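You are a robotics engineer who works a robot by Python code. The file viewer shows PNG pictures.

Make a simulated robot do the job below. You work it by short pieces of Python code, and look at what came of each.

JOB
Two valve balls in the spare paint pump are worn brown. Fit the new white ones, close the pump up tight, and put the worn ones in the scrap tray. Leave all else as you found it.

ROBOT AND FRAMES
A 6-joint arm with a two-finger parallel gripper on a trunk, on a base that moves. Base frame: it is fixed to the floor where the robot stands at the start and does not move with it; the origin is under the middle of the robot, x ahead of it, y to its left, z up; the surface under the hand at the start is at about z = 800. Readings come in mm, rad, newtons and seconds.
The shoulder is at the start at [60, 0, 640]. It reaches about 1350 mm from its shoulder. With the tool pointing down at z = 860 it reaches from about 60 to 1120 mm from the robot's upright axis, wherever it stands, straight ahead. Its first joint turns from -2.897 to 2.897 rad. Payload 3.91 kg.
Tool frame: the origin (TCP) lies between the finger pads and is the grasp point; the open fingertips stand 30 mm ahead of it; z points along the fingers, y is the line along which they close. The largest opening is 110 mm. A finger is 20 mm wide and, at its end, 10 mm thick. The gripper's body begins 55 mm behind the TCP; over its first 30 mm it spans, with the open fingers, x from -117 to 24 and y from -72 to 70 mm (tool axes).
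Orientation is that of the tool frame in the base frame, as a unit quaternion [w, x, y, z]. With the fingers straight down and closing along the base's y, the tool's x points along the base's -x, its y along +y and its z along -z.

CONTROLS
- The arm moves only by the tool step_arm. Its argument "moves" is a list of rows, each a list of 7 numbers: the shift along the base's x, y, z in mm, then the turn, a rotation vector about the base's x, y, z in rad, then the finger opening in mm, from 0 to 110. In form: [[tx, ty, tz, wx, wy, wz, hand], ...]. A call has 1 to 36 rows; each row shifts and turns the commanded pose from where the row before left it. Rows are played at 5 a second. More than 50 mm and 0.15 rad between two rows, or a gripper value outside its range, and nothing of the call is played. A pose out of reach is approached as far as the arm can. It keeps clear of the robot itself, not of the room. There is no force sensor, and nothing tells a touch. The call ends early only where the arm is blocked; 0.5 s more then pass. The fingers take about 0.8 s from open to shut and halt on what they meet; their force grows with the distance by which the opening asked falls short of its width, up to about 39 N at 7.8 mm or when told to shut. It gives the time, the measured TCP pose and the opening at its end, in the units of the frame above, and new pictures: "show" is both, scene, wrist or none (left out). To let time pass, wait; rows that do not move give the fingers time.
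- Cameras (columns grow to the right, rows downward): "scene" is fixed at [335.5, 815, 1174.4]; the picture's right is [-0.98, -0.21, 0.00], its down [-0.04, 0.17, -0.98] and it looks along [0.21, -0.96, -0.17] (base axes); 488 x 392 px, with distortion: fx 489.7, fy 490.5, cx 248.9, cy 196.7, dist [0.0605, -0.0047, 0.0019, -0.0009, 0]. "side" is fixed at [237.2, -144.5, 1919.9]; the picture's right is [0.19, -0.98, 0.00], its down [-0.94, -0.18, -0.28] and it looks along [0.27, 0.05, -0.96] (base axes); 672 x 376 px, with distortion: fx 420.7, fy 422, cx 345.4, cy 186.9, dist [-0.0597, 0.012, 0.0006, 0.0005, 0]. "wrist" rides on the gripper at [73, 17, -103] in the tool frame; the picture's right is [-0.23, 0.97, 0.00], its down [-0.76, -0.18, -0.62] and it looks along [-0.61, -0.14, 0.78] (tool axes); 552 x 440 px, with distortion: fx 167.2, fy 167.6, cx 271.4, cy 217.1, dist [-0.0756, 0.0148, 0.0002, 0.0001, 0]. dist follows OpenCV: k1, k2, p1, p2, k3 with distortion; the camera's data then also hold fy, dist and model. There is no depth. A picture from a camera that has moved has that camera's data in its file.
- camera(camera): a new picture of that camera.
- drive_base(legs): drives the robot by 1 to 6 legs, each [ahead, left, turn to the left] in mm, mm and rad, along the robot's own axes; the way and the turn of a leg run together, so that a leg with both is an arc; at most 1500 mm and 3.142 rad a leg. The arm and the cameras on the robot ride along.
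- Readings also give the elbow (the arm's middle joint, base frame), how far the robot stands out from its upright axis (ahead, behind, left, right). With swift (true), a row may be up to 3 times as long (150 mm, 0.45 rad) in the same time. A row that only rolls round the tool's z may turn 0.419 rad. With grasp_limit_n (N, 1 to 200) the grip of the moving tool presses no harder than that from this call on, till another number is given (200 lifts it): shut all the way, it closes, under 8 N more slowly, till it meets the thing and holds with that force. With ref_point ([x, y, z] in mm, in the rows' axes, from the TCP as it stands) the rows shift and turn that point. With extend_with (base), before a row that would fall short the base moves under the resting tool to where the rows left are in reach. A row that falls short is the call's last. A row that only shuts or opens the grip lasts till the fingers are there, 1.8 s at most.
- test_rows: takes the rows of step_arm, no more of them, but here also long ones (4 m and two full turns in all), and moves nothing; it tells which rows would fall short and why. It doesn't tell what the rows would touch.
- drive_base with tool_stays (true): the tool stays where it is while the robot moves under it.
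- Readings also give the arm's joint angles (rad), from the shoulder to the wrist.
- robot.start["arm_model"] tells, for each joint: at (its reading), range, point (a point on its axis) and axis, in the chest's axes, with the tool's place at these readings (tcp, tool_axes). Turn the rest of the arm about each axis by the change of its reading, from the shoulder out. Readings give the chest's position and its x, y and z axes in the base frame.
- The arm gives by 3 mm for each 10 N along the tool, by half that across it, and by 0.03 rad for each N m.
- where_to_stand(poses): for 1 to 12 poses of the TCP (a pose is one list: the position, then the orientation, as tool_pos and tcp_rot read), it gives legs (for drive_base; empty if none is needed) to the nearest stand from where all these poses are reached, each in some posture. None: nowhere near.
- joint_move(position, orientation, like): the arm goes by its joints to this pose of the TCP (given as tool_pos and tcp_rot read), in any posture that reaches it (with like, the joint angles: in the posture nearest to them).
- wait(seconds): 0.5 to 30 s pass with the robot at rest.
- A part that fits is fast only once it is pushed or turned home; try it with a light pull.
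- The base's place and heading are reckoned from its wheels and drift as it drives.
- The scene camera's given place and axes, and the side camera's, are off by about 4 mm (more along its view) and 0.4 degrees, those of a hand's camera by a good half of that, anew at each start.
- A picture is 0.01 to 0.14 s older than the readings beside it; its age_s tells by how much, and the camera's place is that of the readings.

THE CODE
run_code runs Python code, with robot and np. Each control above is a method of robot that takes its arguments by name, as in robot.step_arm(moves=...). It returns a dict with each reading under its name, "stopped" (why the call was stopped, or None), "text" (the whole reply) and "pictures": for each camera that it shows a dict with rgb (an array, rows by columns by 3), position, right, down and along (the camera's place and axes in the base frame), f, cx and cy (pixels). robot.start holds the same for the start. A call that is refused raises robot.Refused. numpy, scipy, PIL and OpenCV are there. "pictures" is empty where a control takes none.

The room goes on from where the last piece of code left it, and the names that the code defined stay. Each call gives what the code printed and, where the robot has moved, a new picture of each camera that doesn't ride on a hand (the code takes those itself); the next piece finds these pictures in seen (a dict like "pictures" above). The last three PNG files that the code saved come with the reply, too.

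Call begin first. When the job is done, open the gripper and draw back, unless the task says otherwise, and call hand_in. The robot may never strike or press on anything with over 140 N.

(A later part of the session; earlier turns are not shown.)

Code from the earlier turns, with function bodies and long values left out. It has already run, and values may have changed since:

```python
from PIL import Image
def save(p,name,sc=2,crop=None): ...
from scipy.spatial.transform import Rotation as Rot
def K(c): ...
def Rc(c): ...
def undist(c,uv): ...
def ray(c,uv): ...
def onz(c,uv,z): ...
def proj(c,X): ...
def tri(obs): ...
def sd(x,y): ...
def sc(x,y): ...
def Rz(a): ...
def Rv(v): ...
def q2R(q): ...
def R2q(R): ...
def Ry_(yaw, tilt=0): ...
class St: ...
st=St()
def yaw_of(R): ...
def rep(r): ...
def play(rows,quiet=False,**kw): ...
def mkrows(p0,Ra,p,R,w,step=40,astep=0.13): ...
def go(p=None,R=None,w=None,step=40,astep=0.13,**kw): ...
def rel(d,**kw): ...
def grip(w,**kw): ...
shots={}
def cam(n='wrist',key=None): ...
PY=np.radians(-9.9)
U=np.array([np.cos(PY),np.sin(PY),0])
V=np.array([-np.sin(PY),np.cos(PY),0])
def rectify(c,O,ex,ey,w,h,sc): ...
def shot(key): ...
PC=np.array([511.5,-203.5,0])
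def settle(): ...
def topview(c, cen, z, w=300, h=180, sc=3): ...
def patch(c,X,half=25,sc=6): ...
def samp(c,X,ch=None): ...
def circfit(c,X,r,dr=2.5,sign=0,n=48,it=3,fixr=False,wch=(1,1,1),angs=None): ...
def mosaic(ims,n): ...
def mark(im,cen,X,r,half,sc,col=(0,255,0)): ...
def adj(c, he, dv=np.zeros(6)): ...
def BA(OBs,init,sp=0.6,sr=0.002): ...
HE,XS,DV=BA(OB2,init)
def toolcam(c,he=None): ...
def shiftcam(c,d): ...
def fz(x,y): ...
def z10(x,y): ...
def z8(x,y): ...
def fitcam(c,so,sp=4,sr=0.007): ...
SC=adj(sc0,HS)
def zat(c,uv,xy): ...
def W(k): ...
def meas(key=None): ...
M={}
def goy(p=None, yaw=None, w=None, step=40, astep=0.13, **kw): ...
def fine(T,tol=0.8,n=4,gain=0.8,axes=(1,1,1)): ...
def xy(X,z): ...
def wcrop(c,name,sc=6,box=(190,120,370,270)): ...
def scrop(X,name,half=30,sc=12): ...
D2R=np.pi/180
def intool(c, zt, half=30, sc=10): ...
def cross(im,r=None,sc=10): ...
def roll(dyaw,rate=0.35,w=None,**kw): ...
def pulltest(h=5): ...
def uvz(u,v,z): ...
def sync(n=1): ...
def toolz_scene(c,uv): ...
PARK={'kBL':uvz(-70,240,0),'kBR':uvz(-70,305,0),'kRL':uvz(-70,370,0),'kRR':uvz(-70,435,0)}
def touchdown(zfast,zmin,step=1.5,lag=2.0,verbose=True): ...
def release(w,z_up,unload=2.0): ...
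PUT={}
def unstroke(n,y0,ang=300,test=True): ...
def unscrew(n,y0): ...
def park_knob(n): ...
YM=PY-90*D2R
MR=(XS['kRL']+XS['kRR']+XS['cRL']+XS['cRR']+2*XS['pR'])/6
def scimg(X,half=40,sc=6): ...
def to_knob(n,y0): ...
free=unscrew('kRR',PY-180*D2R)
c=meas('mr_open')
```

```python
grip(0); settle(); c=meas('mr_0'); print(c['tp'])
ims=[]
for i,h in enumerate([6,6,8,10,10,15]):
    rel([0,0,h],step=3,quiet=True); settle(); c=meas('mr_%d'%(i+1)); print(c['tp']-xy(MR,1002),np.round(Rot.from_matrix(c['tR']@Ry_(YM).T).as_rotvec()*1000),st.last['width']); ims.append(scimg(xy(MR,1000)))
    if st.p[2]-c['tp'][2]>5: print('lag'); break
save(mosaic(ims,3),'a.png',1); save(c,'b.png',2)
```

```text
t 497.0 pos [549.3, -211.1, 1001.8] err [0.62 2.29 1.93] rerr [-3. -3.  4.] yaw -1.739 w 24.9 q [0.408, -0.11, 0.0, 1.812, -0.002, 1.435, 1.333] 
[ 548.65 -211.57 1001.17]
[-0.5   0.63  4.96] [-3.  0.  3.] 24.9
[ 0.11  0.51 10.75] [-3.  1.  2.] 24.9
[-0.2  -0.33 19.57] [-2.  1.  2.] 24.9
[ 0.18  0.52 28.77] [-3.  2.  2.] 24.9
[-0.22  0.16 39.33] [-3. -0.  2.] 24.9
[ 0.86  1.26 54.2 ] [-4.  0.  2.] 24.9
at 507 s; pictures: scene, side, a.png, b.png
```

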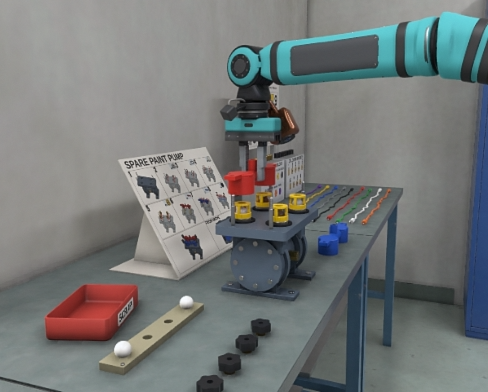

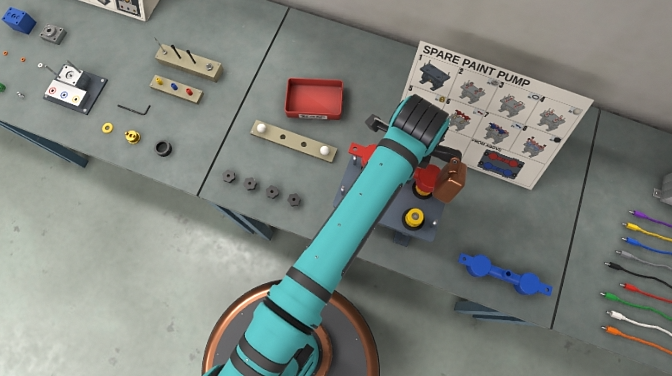

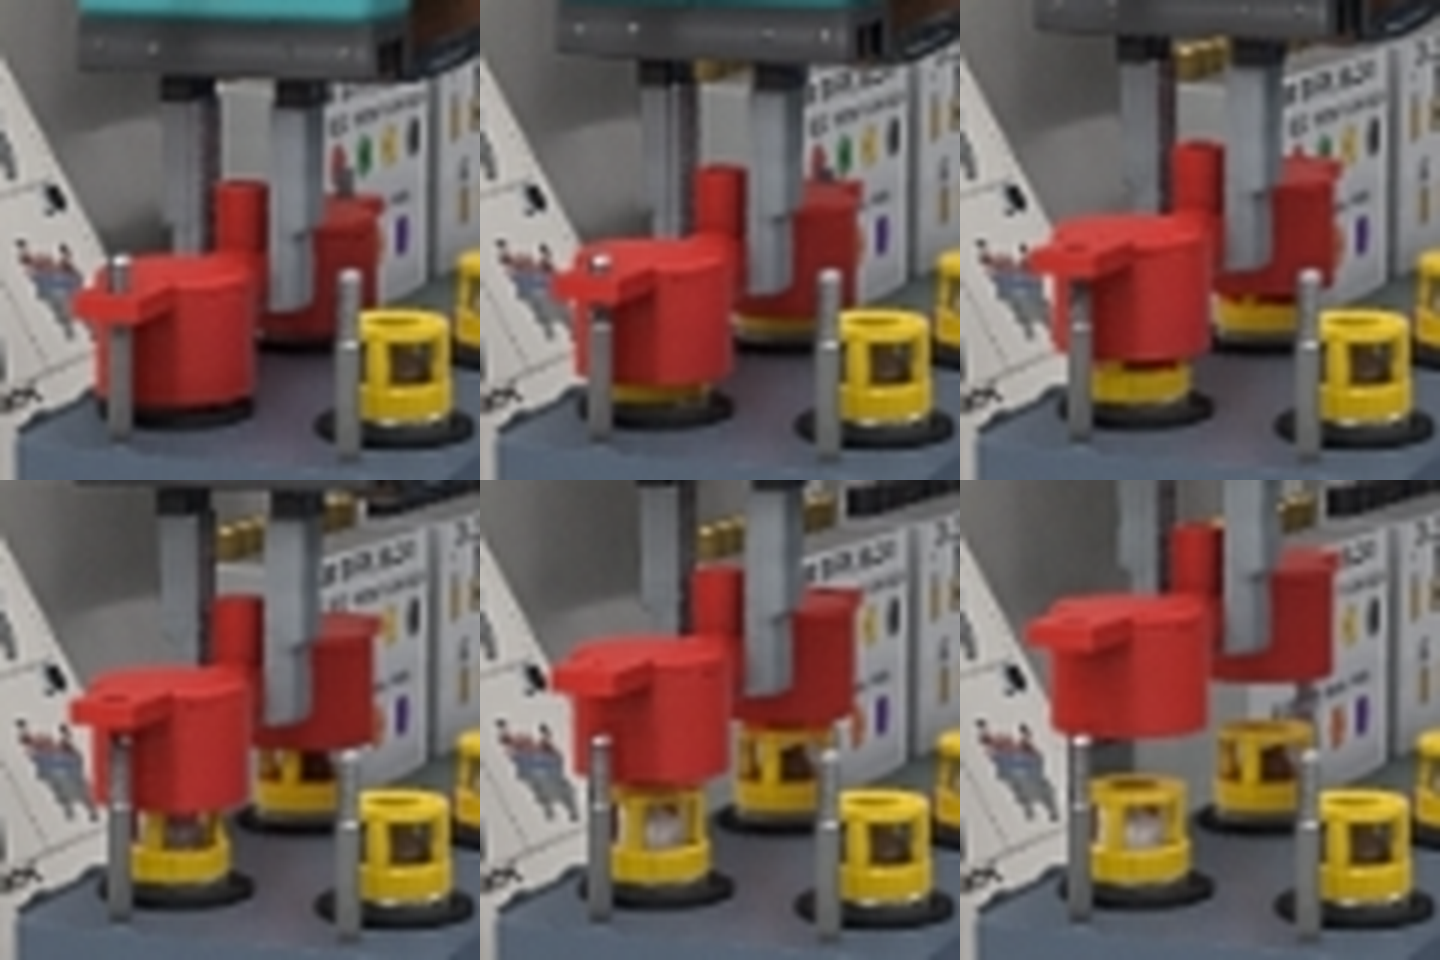

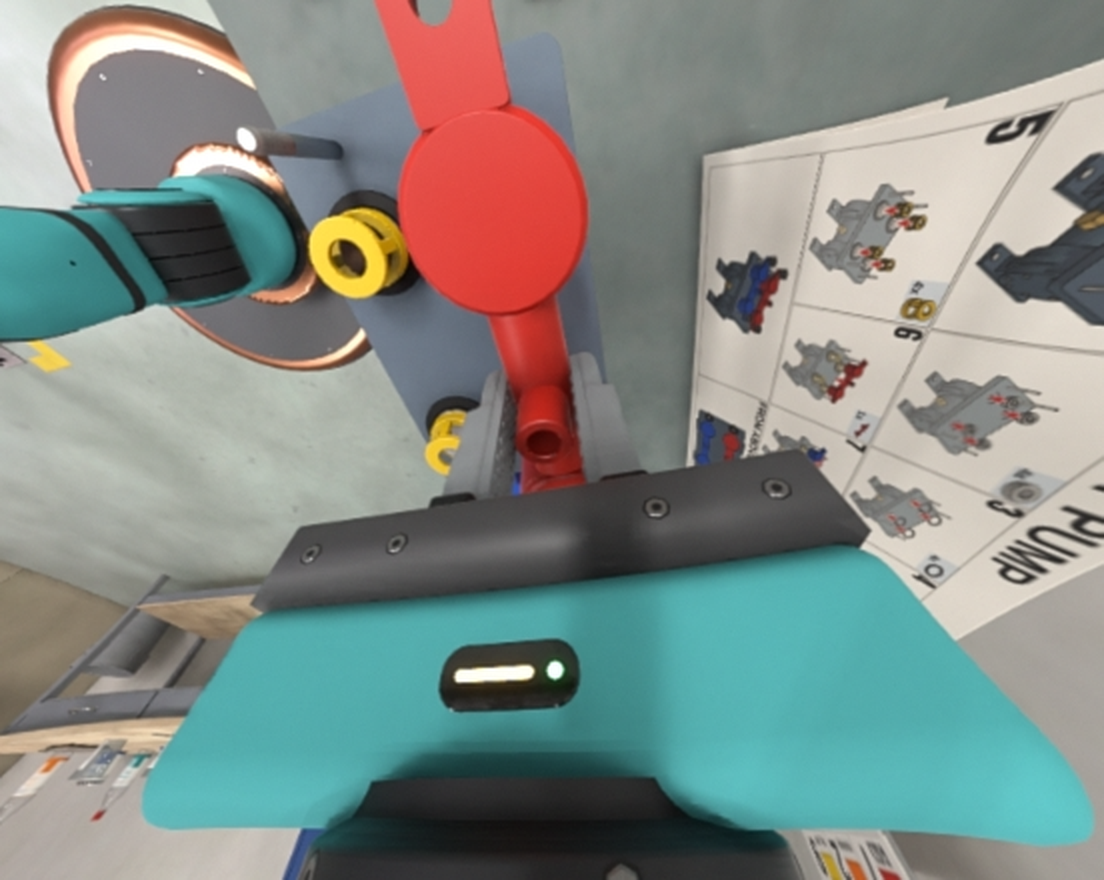

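```python
goy(xy(st.p,1100),step=15,quiet=True)
goy(xy(PARK['mR'],1100),step=25,quiet=True)
goy(xy(PARK['mR'],880),step=25); sync(); c=touchdown(855,842,lag=2.2)
PUT['mR']=release(50,930); c=meas('park_mR'); save(c,'a.png',1.5); print(PUT['mR']['tp'])
goy(xy(st.p,1090),quiet=True)
views=[('o1',uvz(0,-40,1075),PY-90*D2R),('o2',uvz(0,30,1075),PY-90*D2R),('o3',uvz(-30,0,1080),PY-170*D2R),('o4',uvz(60,-60,1070),PY),('o5',uvz(60,60,1070),PY),('o6',uvz(0,0,1070),PY),('o7',uvz(0,30,1075),PY+90*D2R)]
for k,p,y in views:
    goy(p,y,110,quiet=True); settle(); c=meas(k)
ims=[topview(M[k],PC,990,sc=2.4) for k,_,_ in views]
save(mosaic(ims,2),'b.png',1)
```

```text
t 513.5 pos [475.2, -544.2, 879.3] err [-2.47 -1.46 -0.7 ] rerr [ 0. -0.  1.] yaw -1.742 w 24.9 q [0.918, 0.169, 0.0, 1.723, 0.0, 1.246, 0.824] 
touch [(853.5, 854.8), (852.0, 854.0), (850.5, 852.2), (849.0, 850.9), (847.5, 849.9), (846.0, 847.6), (844.5, 847.7), (843.0, 847.6)]
[ 478.27 -540.    847.59]
at 547 s; pictures: scene, side, a.png, b.png
```

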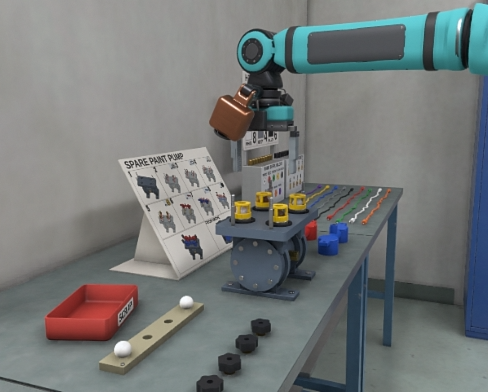

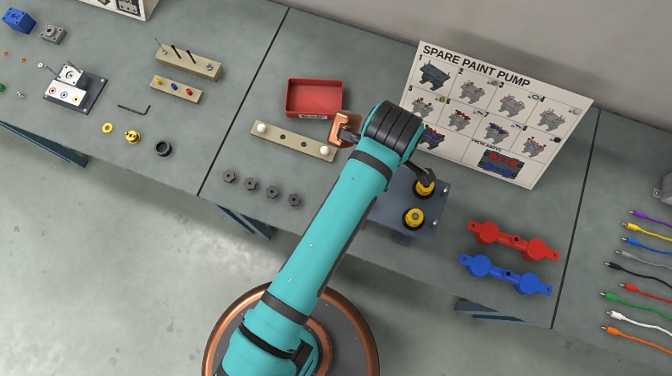

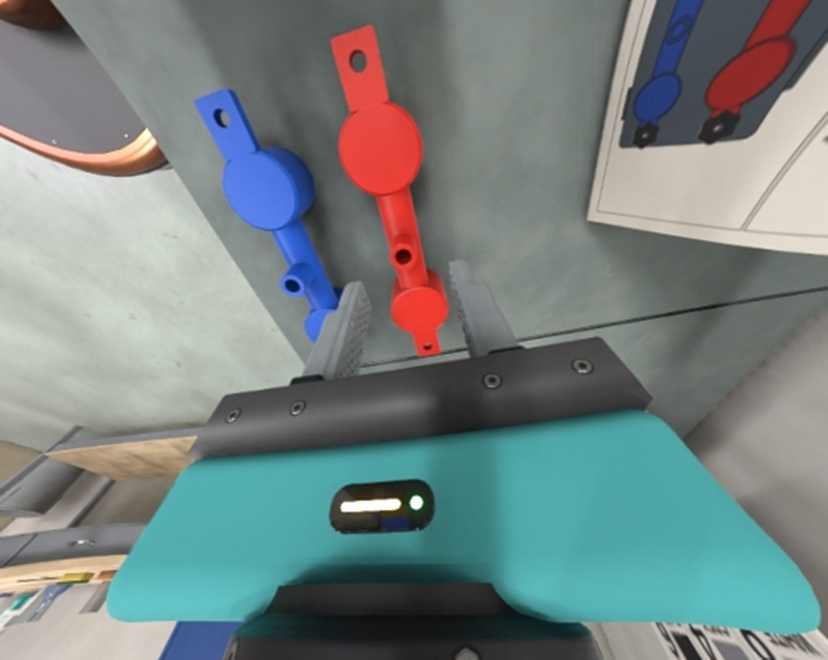

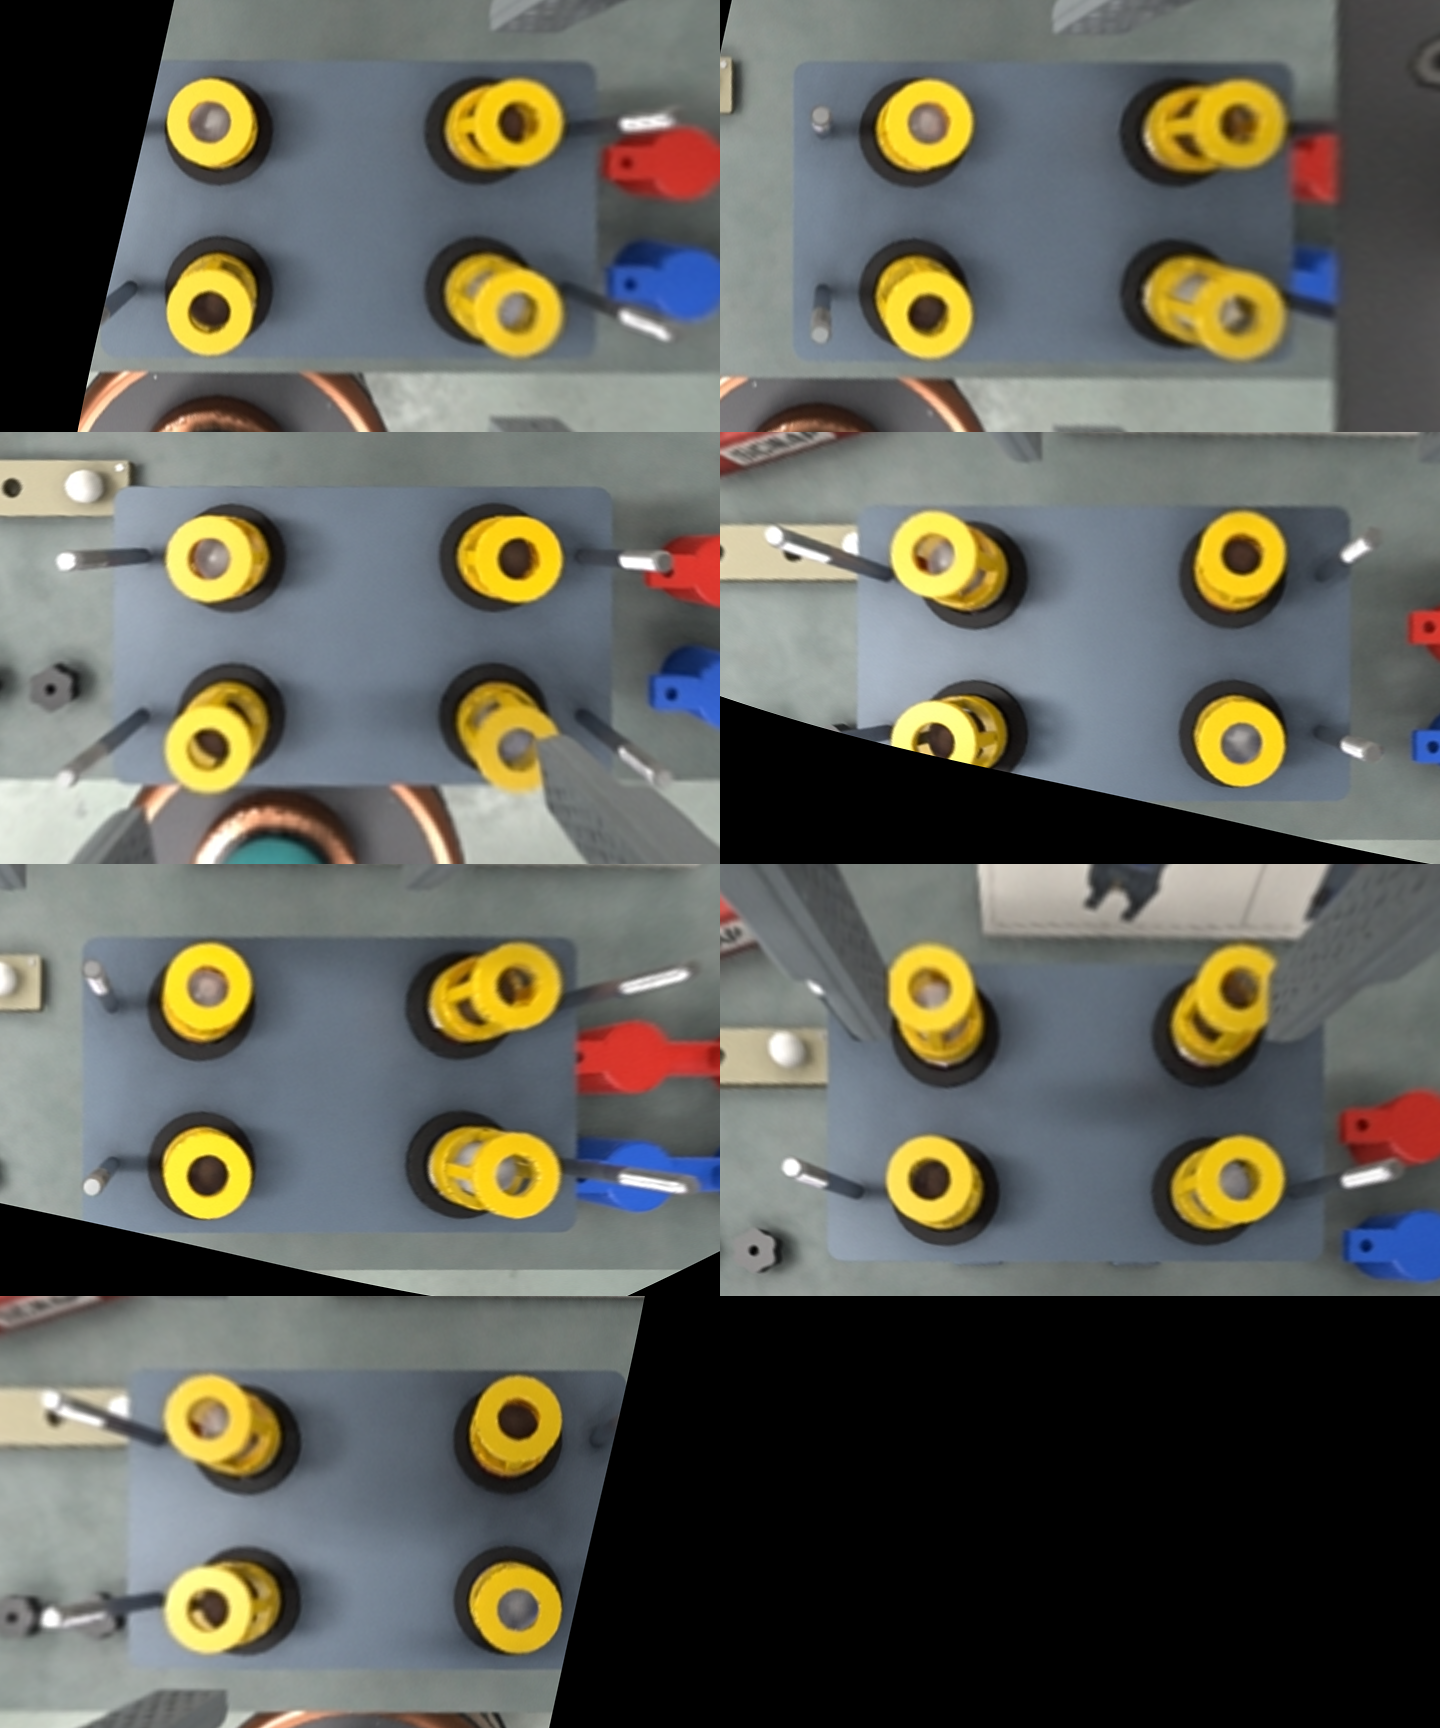

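```python
ok=['o1','o2','o3','o4','o5','o6','o7']
for k in ok: shots[k]=M[k]
ims=[];obs3=[]
for n in ['cRL','cRR','cBL','cBR']:
    for k in ok:
        X=xy(XS[n],988.5); c=M[k]
        Xf,r,e=circfit(c,X,18,dr=2,sign=-1,wch=(1,1,-0.5),it=4); Xi,ri,ei=circfit(c,Xf,8.7,dr=1.5,sign=1,wch=(1,1,-1),it=3)
        Xo,ro,eo=circfit(c,xy(XS[n],954),26.5,dr=2.5,sign=1,wch=(-0.5,0,1),it=4)
        im=patch(c,X,24,4); im=mark(im,X,Xf,r,24,4); im=mark(im,X,Xi,ri,24,4,(255,0,0)); 
        im2=mark(patch(c,xy(X,954),32,3),xy(X,954),Xo,ro,32,3)
        ims.append(np.vstack([im,im2])); obs3.append((n,k,Xf,r,e,Xi,ri,ei,Xo,ro,eo))
        print(n,k,(Xf-X)[:2],round(r,1),round(e,2),'|',(Xi-X)[:2],round(ri,1),round(ei,2),'|',(Xo-X)[:2],round(ro,1),round(eo,2))
save(mosaic(ims,7),'a.png',1)
```

```text
cRL o1 [ 0.81 -0.56] 18.0 0.2 | [ 0.77 -0.45] 8.9 0.1 | [-0.04 -0.27] 26.9 0.24
cRL o2 [ 0.24 -0.53] 18.3 0.13 | [ 0.28 -0.48] 8.8 0.09 | [-0.7  -0.65] 27.1 0.26
cRL o3 [-1.28  0.37] 18.0 0.19 | [-1.33  0.33] 8.8 0.1 | [-2.25  0.58] 26.9 0.14
cRL o4 [ 0.75 -1.55] 18.0 0.11 | [ 0.8  -1.56] 8.8 0.19 | [-0.39 -1.79] 27.0 0.22
cRL o5 [ 0.88 -0.17] 18.2 0.17 | [ 0.82 -0.06] 8.7 0.13 | [-0.05  0.02] 26.8 0.26
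cRL o6 [ 0.56 -0.49] 18.1 0.33 | [ 0.48 -0.28] 8.8 0.28 | [-1.45 -0.49] 26.9 0.19
cRL o7 [1.06 0.66] 18.2 0.23 | [1.1 0.6] 8.9 0.13 | [-0.44  0.08] 26.9 0.18
cRR o1 [ 0.64 -0.3 ] 18.4 0.21 | [ 0.82 -0.36] 8.5 0.15 | [0.11 0.35] 26.8 0.23
cRR o2 [-0.04 -1.5 ] 18.7 0.41 | [ 0.09 -1.08] 8.0 0.36 | [-0.51  0.16] 26.9 0.2
cRR o3 [-1.32  0.15] 18.1 0.11 | [-1.29  0.15] 8.7 0.1 | [-1.72  0.31] 27.0 0.23
cRR o4 [ 0.85 -1.59] 18.0 0.12 | [ 0.74 -1.42] 8.6 0.12 | [ 0.37 -1.3 ] 26.8 0.27
cRR o5 [1.24 0.2 ] 18.6 0.39 | [ 0.95 -0.13] 8.4 0.27 | [0.5  1.11] 26.8 0.18
cRR o6 [ 0.05 -0.88] 18.5 0.38 | [ 0.53 -1.24] 8.5 0.32 | [-0.87 -0.22] 26.9 0.2
cRR o7 [0.79 0.13] 18.2 0.1 | [0.75 0.16] 8.6 0.18 | [0.39 0.27] 27.0 0.18
cBL o1 [ 1.19 -0.85] 18.0 0.18 | [ 1.07 -0.76] 8.8 0.1 | [ 0.79 -0.93] 26.9 0.19
cBL o2 [ 0.17 -0.81] 18.2 0.16 | [ 0.03 -0.8 ] 8.6 0.16 | [-0.04 -0.73] 27.0 0.22
cBL o3 [-0.99  0.1 ] 18.2 0.18 | [-1.23  0.41] 8.8 0.11 | [-0.93 -0.37] 26.8 0.21
cBL o4 [ 1.58 -1.97] 17.7 0.18 | [ 1.38 -2.04] 8.9 0.12 | [ 0.76 -2.41] 27.2 0.22
cBL o5 [ 1.59 -0.65] 18.1 0.13 | [ 1.62 -0.59] 8.6 0.1 | [ 1.08 -0.78] 26.9 0.2
cBL o6 [ 0.64 -0.68] 18.1 0.13 | [ 0.57 -0.69] 8.8 0.1 | [ 0.19 -0.85] 26.9 0.21
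cBL o7 [0.92 0.12] 18.1 0.17 | [0.84 0.44] 8.8 0.2 | [ 0.55 -0.29] 27.0 0.18
cBR o1 [ 0.37 -0.87] 18.3 0.18 | [ 0.37 -0.83] 8.7 0.22 | [ 0.73 -0.25] 26.7 0.19
cBR o2 [-0.93 -1.66] 18.7 0.3 | [-0.9  -1.23] 8.2 0.21 | [-0.23 -0.47] 26.7 0.22
cBR o3 [-1.01 -0.12] 18.2 0.18 | [-1.82 -0.63] 8.9 0.14 | [-1.14 -0.  ] 26.8 0.23
cBR o4 [ 0.97 -1.97] 18.0 0.13 | [ 0.98 -1.85] 8.7 0.11 | [ 0.73 -2.12] 26.8 0.18
cBR o5 [ 1.21 -0.78] 18.1 0.21 | [ 1.23 -0.54] 8.6 0.26 | [ 1.34 -0.15] 27.0 0.27
cBR o6 [-0.13 -1.47] 18.3 0.17 | [-0.26 -1.32] 8.7 0.15 | [-0.4  -1.13] 27.0 0.23
cBR o7 [ 0.33 -0.4 ] 18.2 0.18 | [ 0.24 -0.31] 8.8 0.13 | [ 0.11 -0.62] 27.0 0.18
at 547 s; pictures: a.png
```

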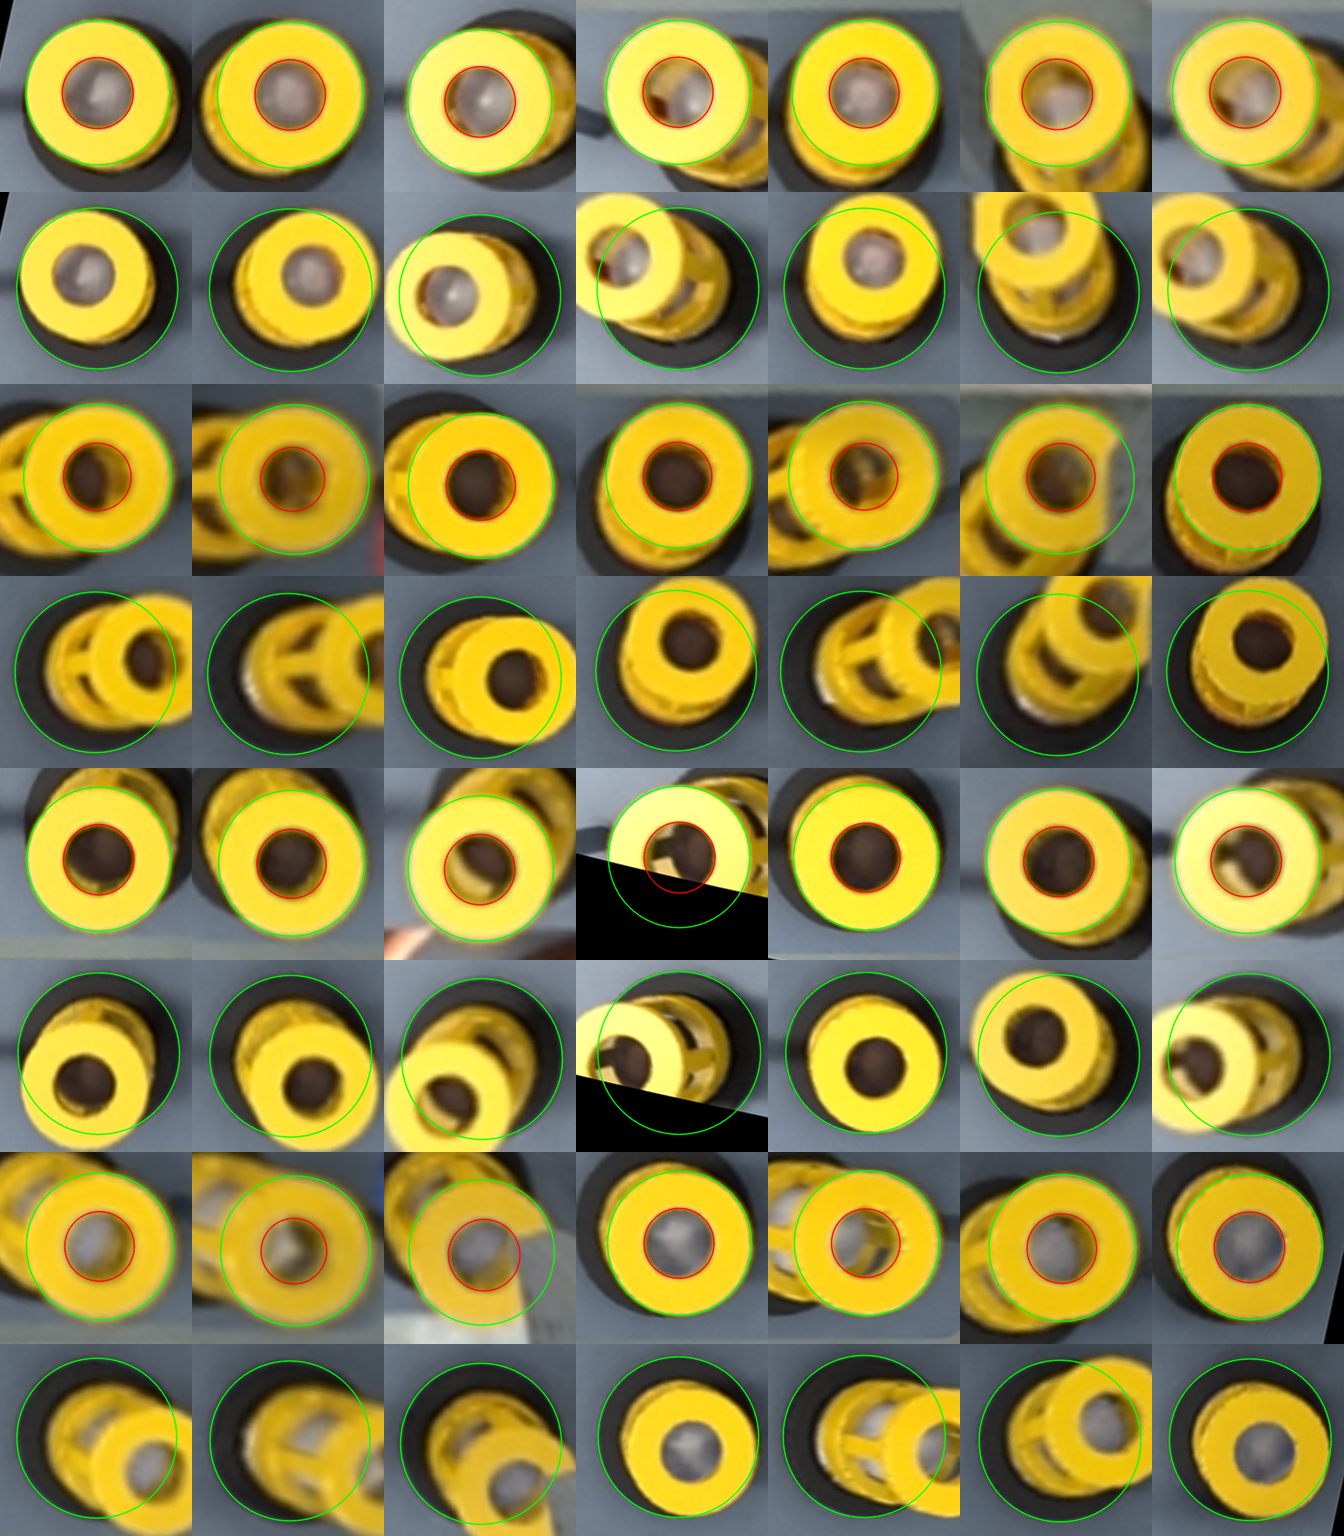

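```python
OB3=[];init3={}
for n,k,Xf,r,e,Xi,ri,ei,Xo,ro,eo in obs3:
    OB3.append(('g'+n[1:],k,proj(M[k],Xf),0.15+e)); OB3.append(('g'+n[1:],k,proj(M[k],Xi),0.15+ei)); OB3.append(('o'+n[1:],k,proj(M[k],Xo),0.25))
    init3['g'+n[1:]]=Xf; init3['o'+n[1:]]=Xo
HE2,X3,DV3=BA(OB3,init3,sp=0.5,sr=0.0015)
for n,X in X3.items(): print(n,X,'uv',round((X-PC)@U,2),round((X-PC)@V,2))
goy(xy(XS['cBL'],1060),YM,52,quiet=True); c=fine(xy(X3['gBL'],1060),tol=1); sync()
goy(xy(X3['gBL'],1000),step=15,quiet=True); c=fine(xy(X3['gBL'],995)); c=meas('gBL_open'); wcrop(c,'a.png'); scrop(X3['gBL'],'b.png',30,12);
```

```text
rms 0.4059713924667908 he [-0.01 -1.07 -0.77 -1.09  0.59  0.64] +- [0.42 1.39 1.68 1.79 2.36 2.71]
o1 [-0.65 -0.25  0.19 -0.94  1.14  0.57]
o2 [-0.14  0.06 -0.48  0.58  0.13  0.83]
o3 [ 0.67 -0.15 -0.03 -0.4  -0.9  -0.01]
o4 [-0.11  0.13  0.54  0.38  0.01 -0.47]
o5 [ 0.06  0.26  0.66 -0.03 -0.03 -1.11]
o6 [ 0.29 -0.04 -0.36  0.18 -0.35  0.35]
o7 [-0.09  0.   -0.39  0.25  0.13 -0.24]
gBL [ 481.76 -133.46  986.78] uv -41.34 63.89
gBR [ 459.12 -262.51  986.75] uv -41.45 -67.14
gRL [ 561.1  -147.44  986.75] uv 39.22 63.75
gRR [ 538.39 -276.52  986.68] uv 39.04 -67.31
oBL [ 481.26 -133.58  951.36] uv -41.81 63.68
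oBR [ 458.83 -262.82  950.39] uv -41.68 -67.49
oRL [ 560.16 -147.35  951.23] uv 38.28 63.67
oRR [ 538.   -276.51  950.6 ] uv 38.66 -67.36
fine 3 err [-0.46 -0.83 -0.86] cmd-T [-2.56 -4.08 -4.08] rot [ 0. -2. -0.]
fine 2 err [0.46 0.71 0.79] cmd-T [ 0.15 -2.21  0.88] rot [-1. -1.  0.]
at 557 s; pictures: scene, side, a.png, b.png
```

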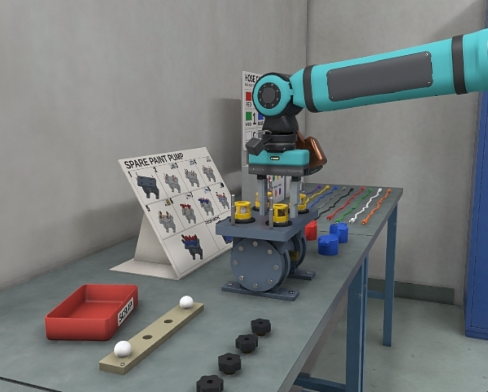

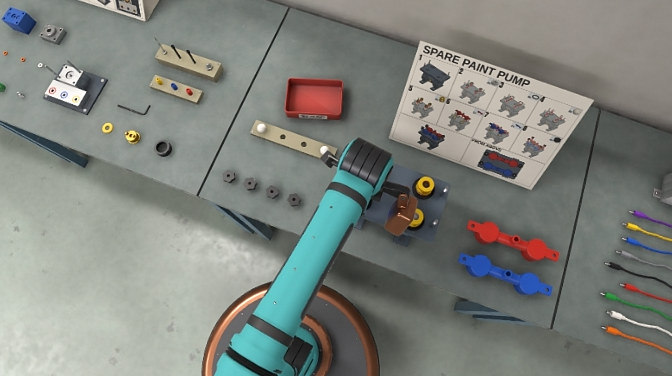

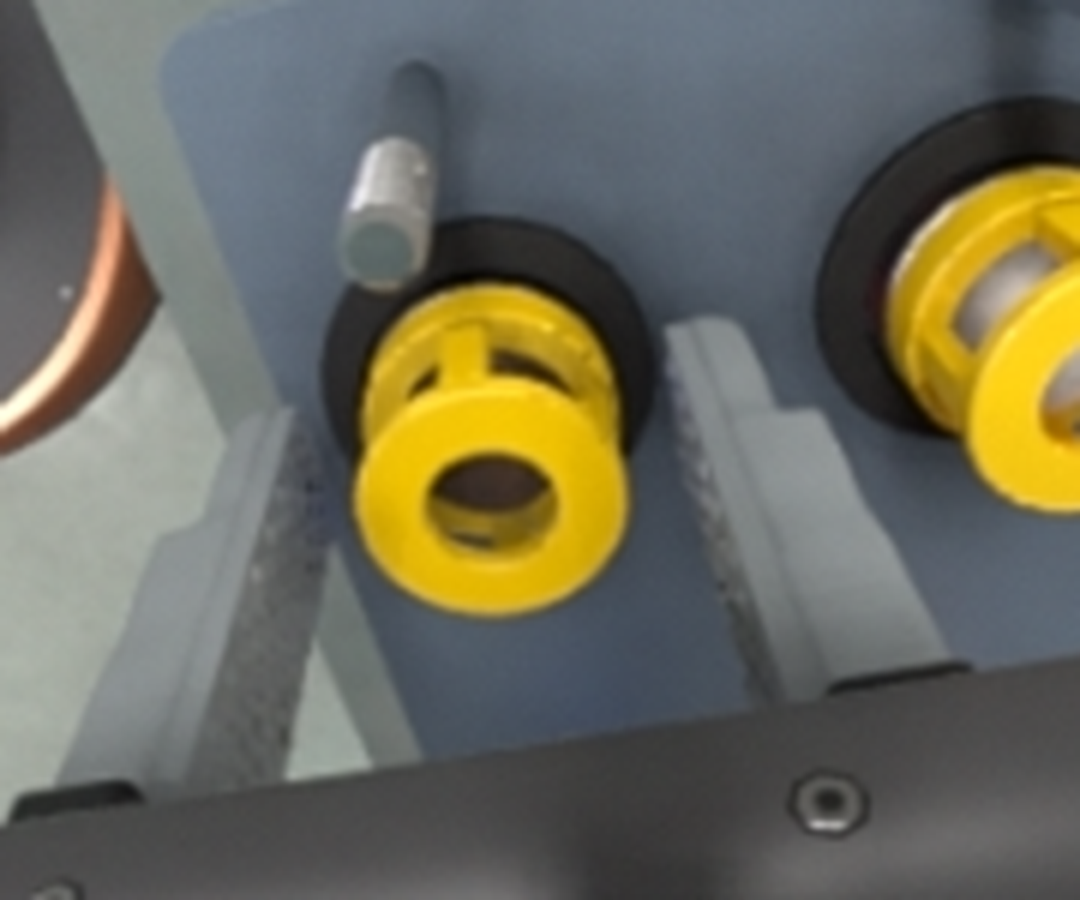

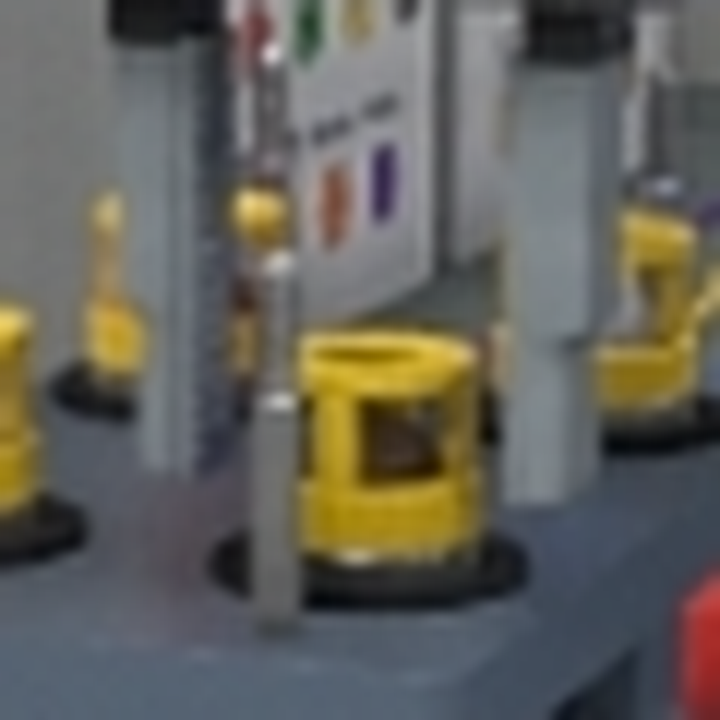

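```python
U0,V0=-1.2,-1.55
SITE={n:uvz(U0+(40 if n[0]=='R' else -40),V0+(65 if n[1]=='L' else -65),0) for n in ['RL','RR','BL','BR']}
STUD={n:uvz(U0+(40 if n[0]=='R' else -40),V0+(110 if n[1]=='L' else -110),0) for n in ['RL','RR','BL','BR']}
c=fine(xy(SITE['BL'],992.5)); grip(0,grasp_limit_n=25); settle(); c=meas('gBL_0'); print(c['tp']-SITE['BL'],st.last['width'])
ims=[];ims2=[]
for i,h in enumerate([4,6,8,12]):
    rel([0,0,h],step=2,quiet=True); settle(); c=meas('gBL_%d'%(i+1)); print(c['tp']-SITE['BL'],st.last['width']); ims.append(scimg(xy(SITE['BL'],985),30,6)); ims2.append(np.array(Image.fromarray(c['rgb']).crop((225,130,315,240)).resize((360,440),Image.LANCZOS)))
    if st.p[2]-c['tp'][2]>4: print('lag'); break
save(np.vstack([np.hstack(ims),np.hstack(ims2)]),'a.png',1)
```

```text
fine 4 err [-0.02 -1.09  0.33] cmd-T [-0.8  -1.7   1.12] rot [-1. -2. -0.]
t 559.9 pos [480.5, -132.8, 992.6] err [-0.52  2.82 -1.02] rerr [ 0.  3. -1.] yaw -1.745 w 36.9 q [0.309, -0.262, 0.0, 1.963, 0.0, 1.44, 1.435] 
[ -0.64   0.55 992.1 ] 36.9
[ -0.85  -0.49 996.14] 36.9
[  -1.09   -1.96 1003.03] 36.9
[  -0.35   -0.94 1009.99] 36.9
[  -0.56   -1.22 1023.69] 36.9
at 567 s; pictures: scene, side, a.png
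```

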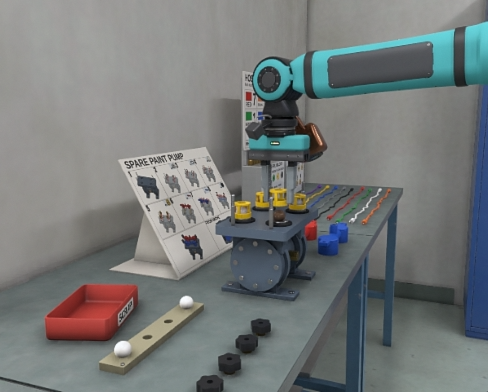

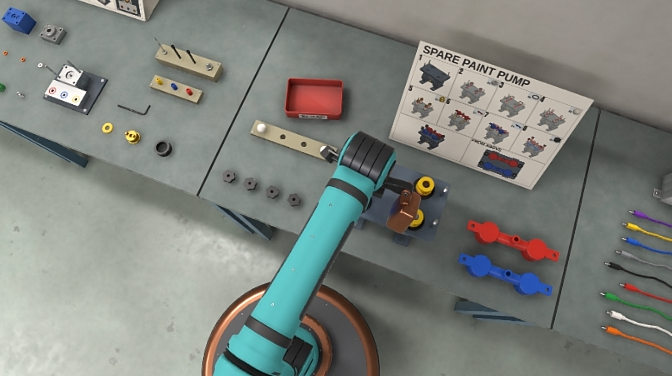

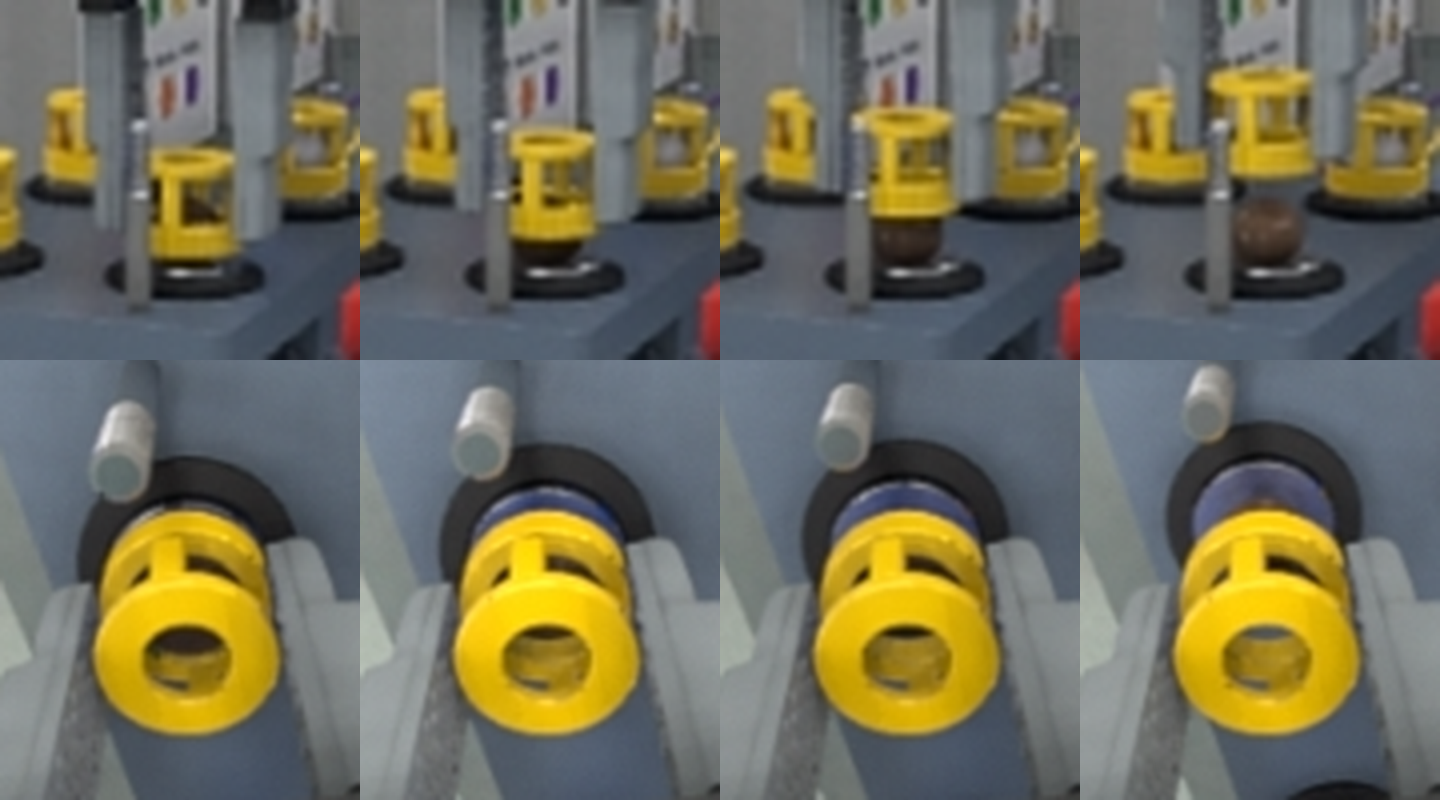

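```python
DC=uvz(U0,V0,0)
goy(xy(st.p,1058),step=10,quiet=True); goy(xy(DC,1058),step=20,quiet=True); goy(xy(DC,1000),step=15,quiet=True); c=fine(xy(DC,1000),tol=1,n=2); sync()
c=touchdown(993,982,lag=2.0); meas('gBL_put')
PUT['gBL']=release(50,1060); print(PUT['gBL']['tp'])
goy(xy(SITE['BL'],1060),w=42,quiet=True); c=fine(xy(SITE['BL'],1060),tol=1,n=2); sync(); c=meas('ballBL_above')
save(c,'a.png',4,(170,40,370,260)); scrop(xy(SITE['BL'],975),'b.png',30,12);
```

```text
fine 1 err [ 0.19 -0.48  0.23] cmd-T [ 0.22 -0.5   1.46] rot [-0.  1. -0.]
touch [(991.5, 992.9), (990.0, 991.2), (988.5, 989.3), (987.0, 988.2), (985.5, 986.6), (984.0, 984.2), (982.5, 983.8), (981.0, 983.8)]
[ 511.34 -204.13  984.55]
fine 2 err [-0.77 -1.23  1.52] cmd-T [ 0.63 -1.21  3.1 ] rot [-6. -1. -0.]
at 586 s; pictures: scene, side, a.png, b.png
```

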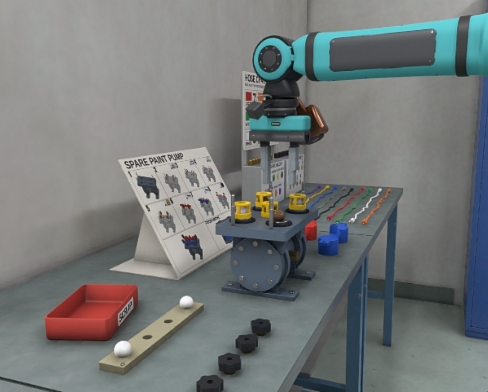

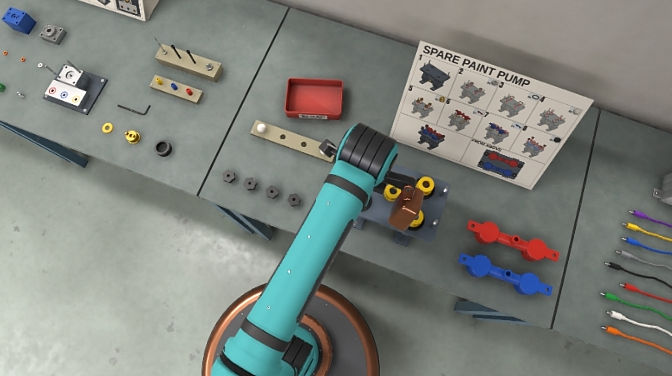

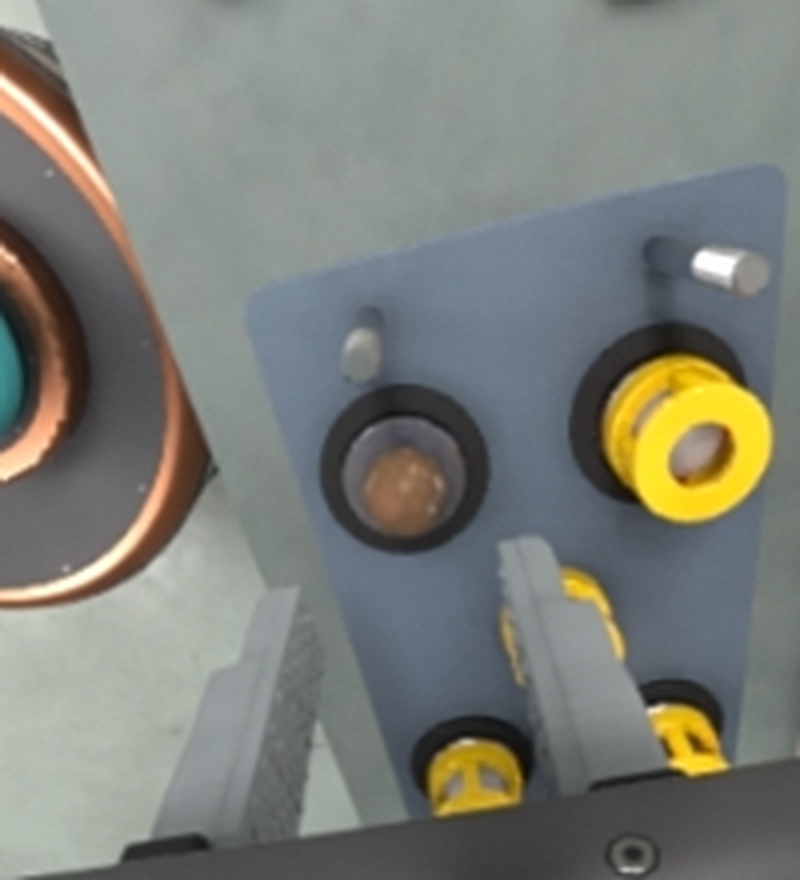

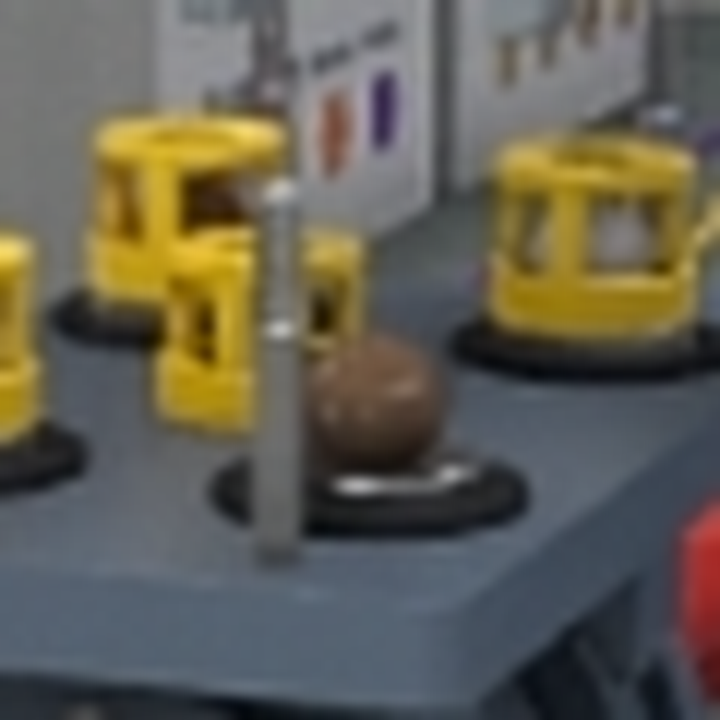

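```python
u,v=proj(SC,xy(SITE['BL'],975)); u=int(u)-30; v=int(v)-30
zz=lambda x,y:(u+(x+.5)/12-.5,v+(y+.5)/12-.5)
tow=np.array(SC['position'])-SITE['BL']; tow[2]=0; tow/=np.linalg.norm(tow)
print('ball',zat(SC,zz(378,402),SITE['BL']),'top',zat(SC,zz(378,333),SITE['BL']),'seat front',zat(SC,zz(378,484),SITE['BL']+18*tow),'ring bottom',zat(SC,zz(372,536),SITE['BL']+27*tow))
goy(xy(SITE['BL'],1003),step=15,quiet=True); c=fine(xy(SITE['BL'],994)); c=meas('ballBL_open'); wcrop(c,'a.png'); scrop(xy(SITE['BL'],975),'b.png',30,12);
```

```text
ball (np.float64(969.1406334432959), np.float64(0.9952783598946364)) top (np.float64(980.7572170379976), np.float64(0.9177540190590285)) seat front (np.float64(959.4122599148874), np.float64(1.0662913501144131)) ring bottom (np.float64(952.8942319053128), np.float64(0.14634823029647684))
fine 3 err [ 0.79 -0.18  0.46] cmd-T [-0.2  -1.06 -1.57] rot [-7. -2. -0.]
at 588 s; pictures: scene, side, a.png, b.png
```

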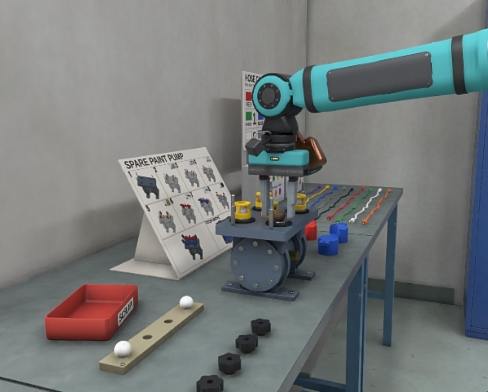

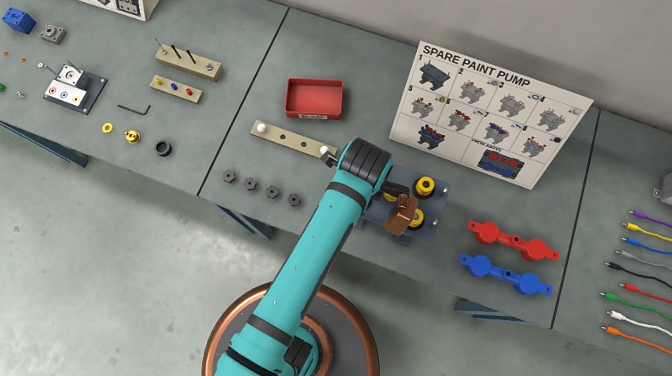

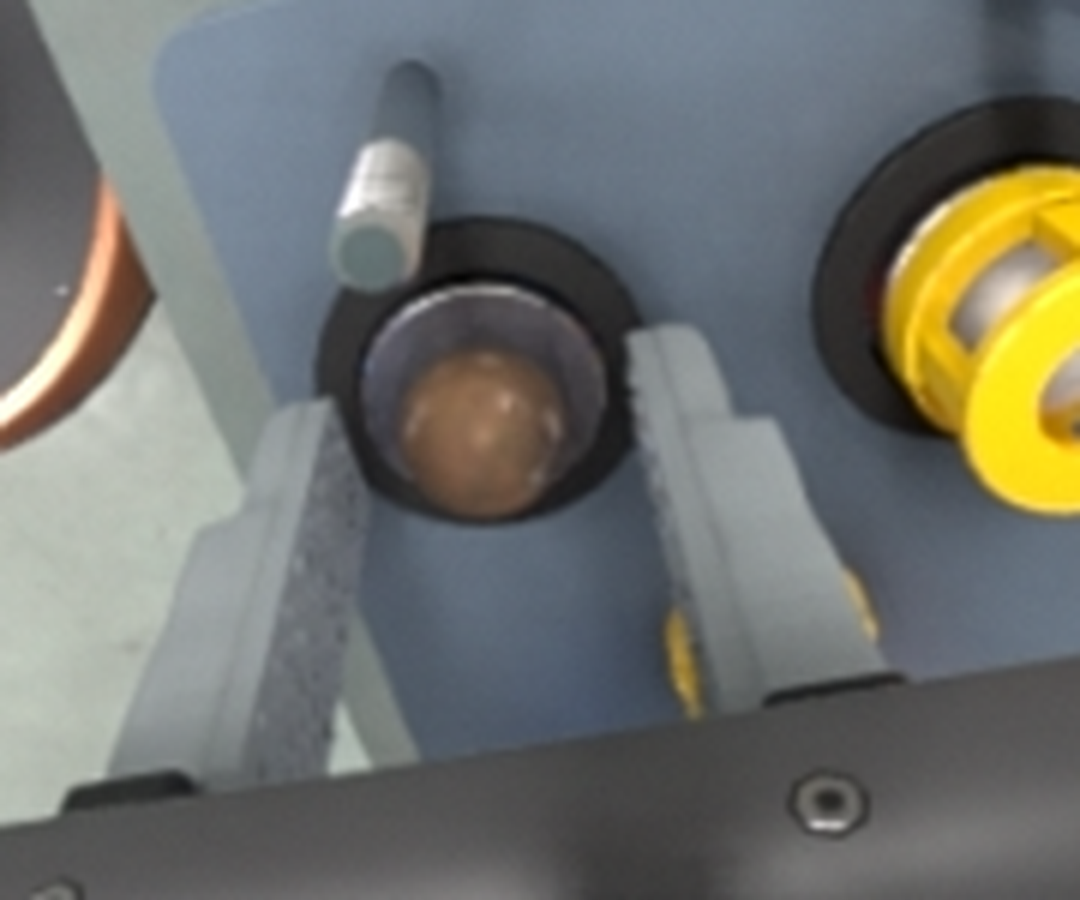

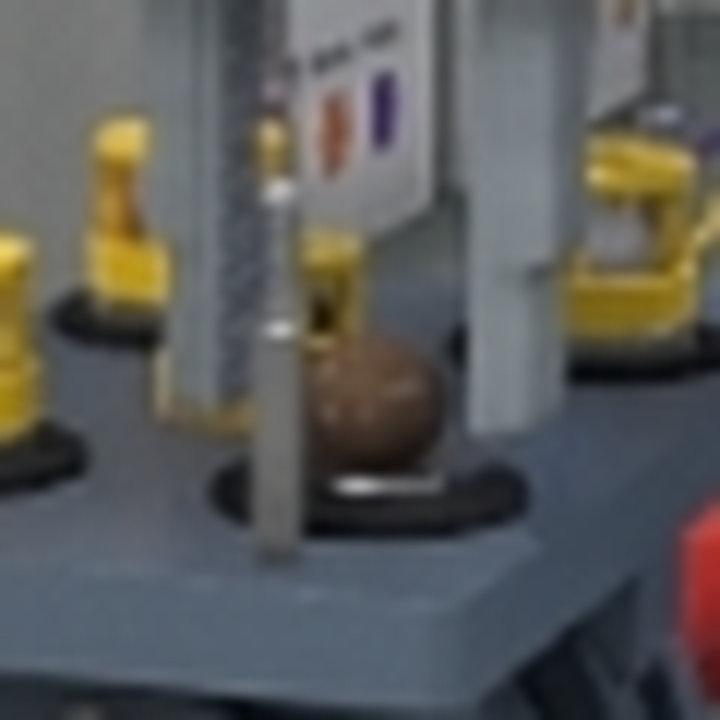

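```python
c=fine(xy(SITE['BL'],992),tol=0.9,n=2); grip(0,grasp_limit_n=20); settle(); c=meas('ballBL_0'); print(c['tp']-SITE['BL'],st.last['width'])
rel([0,0,12],step=4,quiet=True); goy(xy(st.p,1070),step=20,quiet=True); settle(); c=meas('seatBL_empty'); print(st.last['width']); save(c,'a.png',4,(170,40,370,260))
YS=PY+30*D2R
H1=XS['h1'].copy(); H2=XS['h2'].copy(); dH=H1-H2; dH[2]=0; H0=H1+dH; H3=H2-dH; print(H0,H3)
goy(xy(H1,1070),YS,quiet=True); goy(xy(H1,900),quiet=True); c=fine(xy(H1,900),tol=1.2,n=2); sync(); c=meas('strip1'); save(c,'b.png',2.5)
```

```text
fine 2 err [ 0.16  1.59 -0.15] cmd-T [-1.17 -1.11 -2.5 ] rot [-7. -1.  1.]
t 590.6 pos [482.1, -132.8, 991.0] err [1.45 2.22 1.5 ] rerr [-4.  2. -1.] yaw -1.745 w 23.2 q [0.302, -0.26, 0.0, 1.963, -0.005, 1.436, 1.442] 
[  1.18   0.52 992.  ] 23.2
23.2
[667.51 177.44 815.13] [635.08 -10.42 814.86]
fine 1 err [-0.25 -0.19  0.53] cmd-T [-1.18 -1.2   0.5 ] rot [-1. -0.  0.]
at 601 s; pictures: scene, side, a.png, b.png
```

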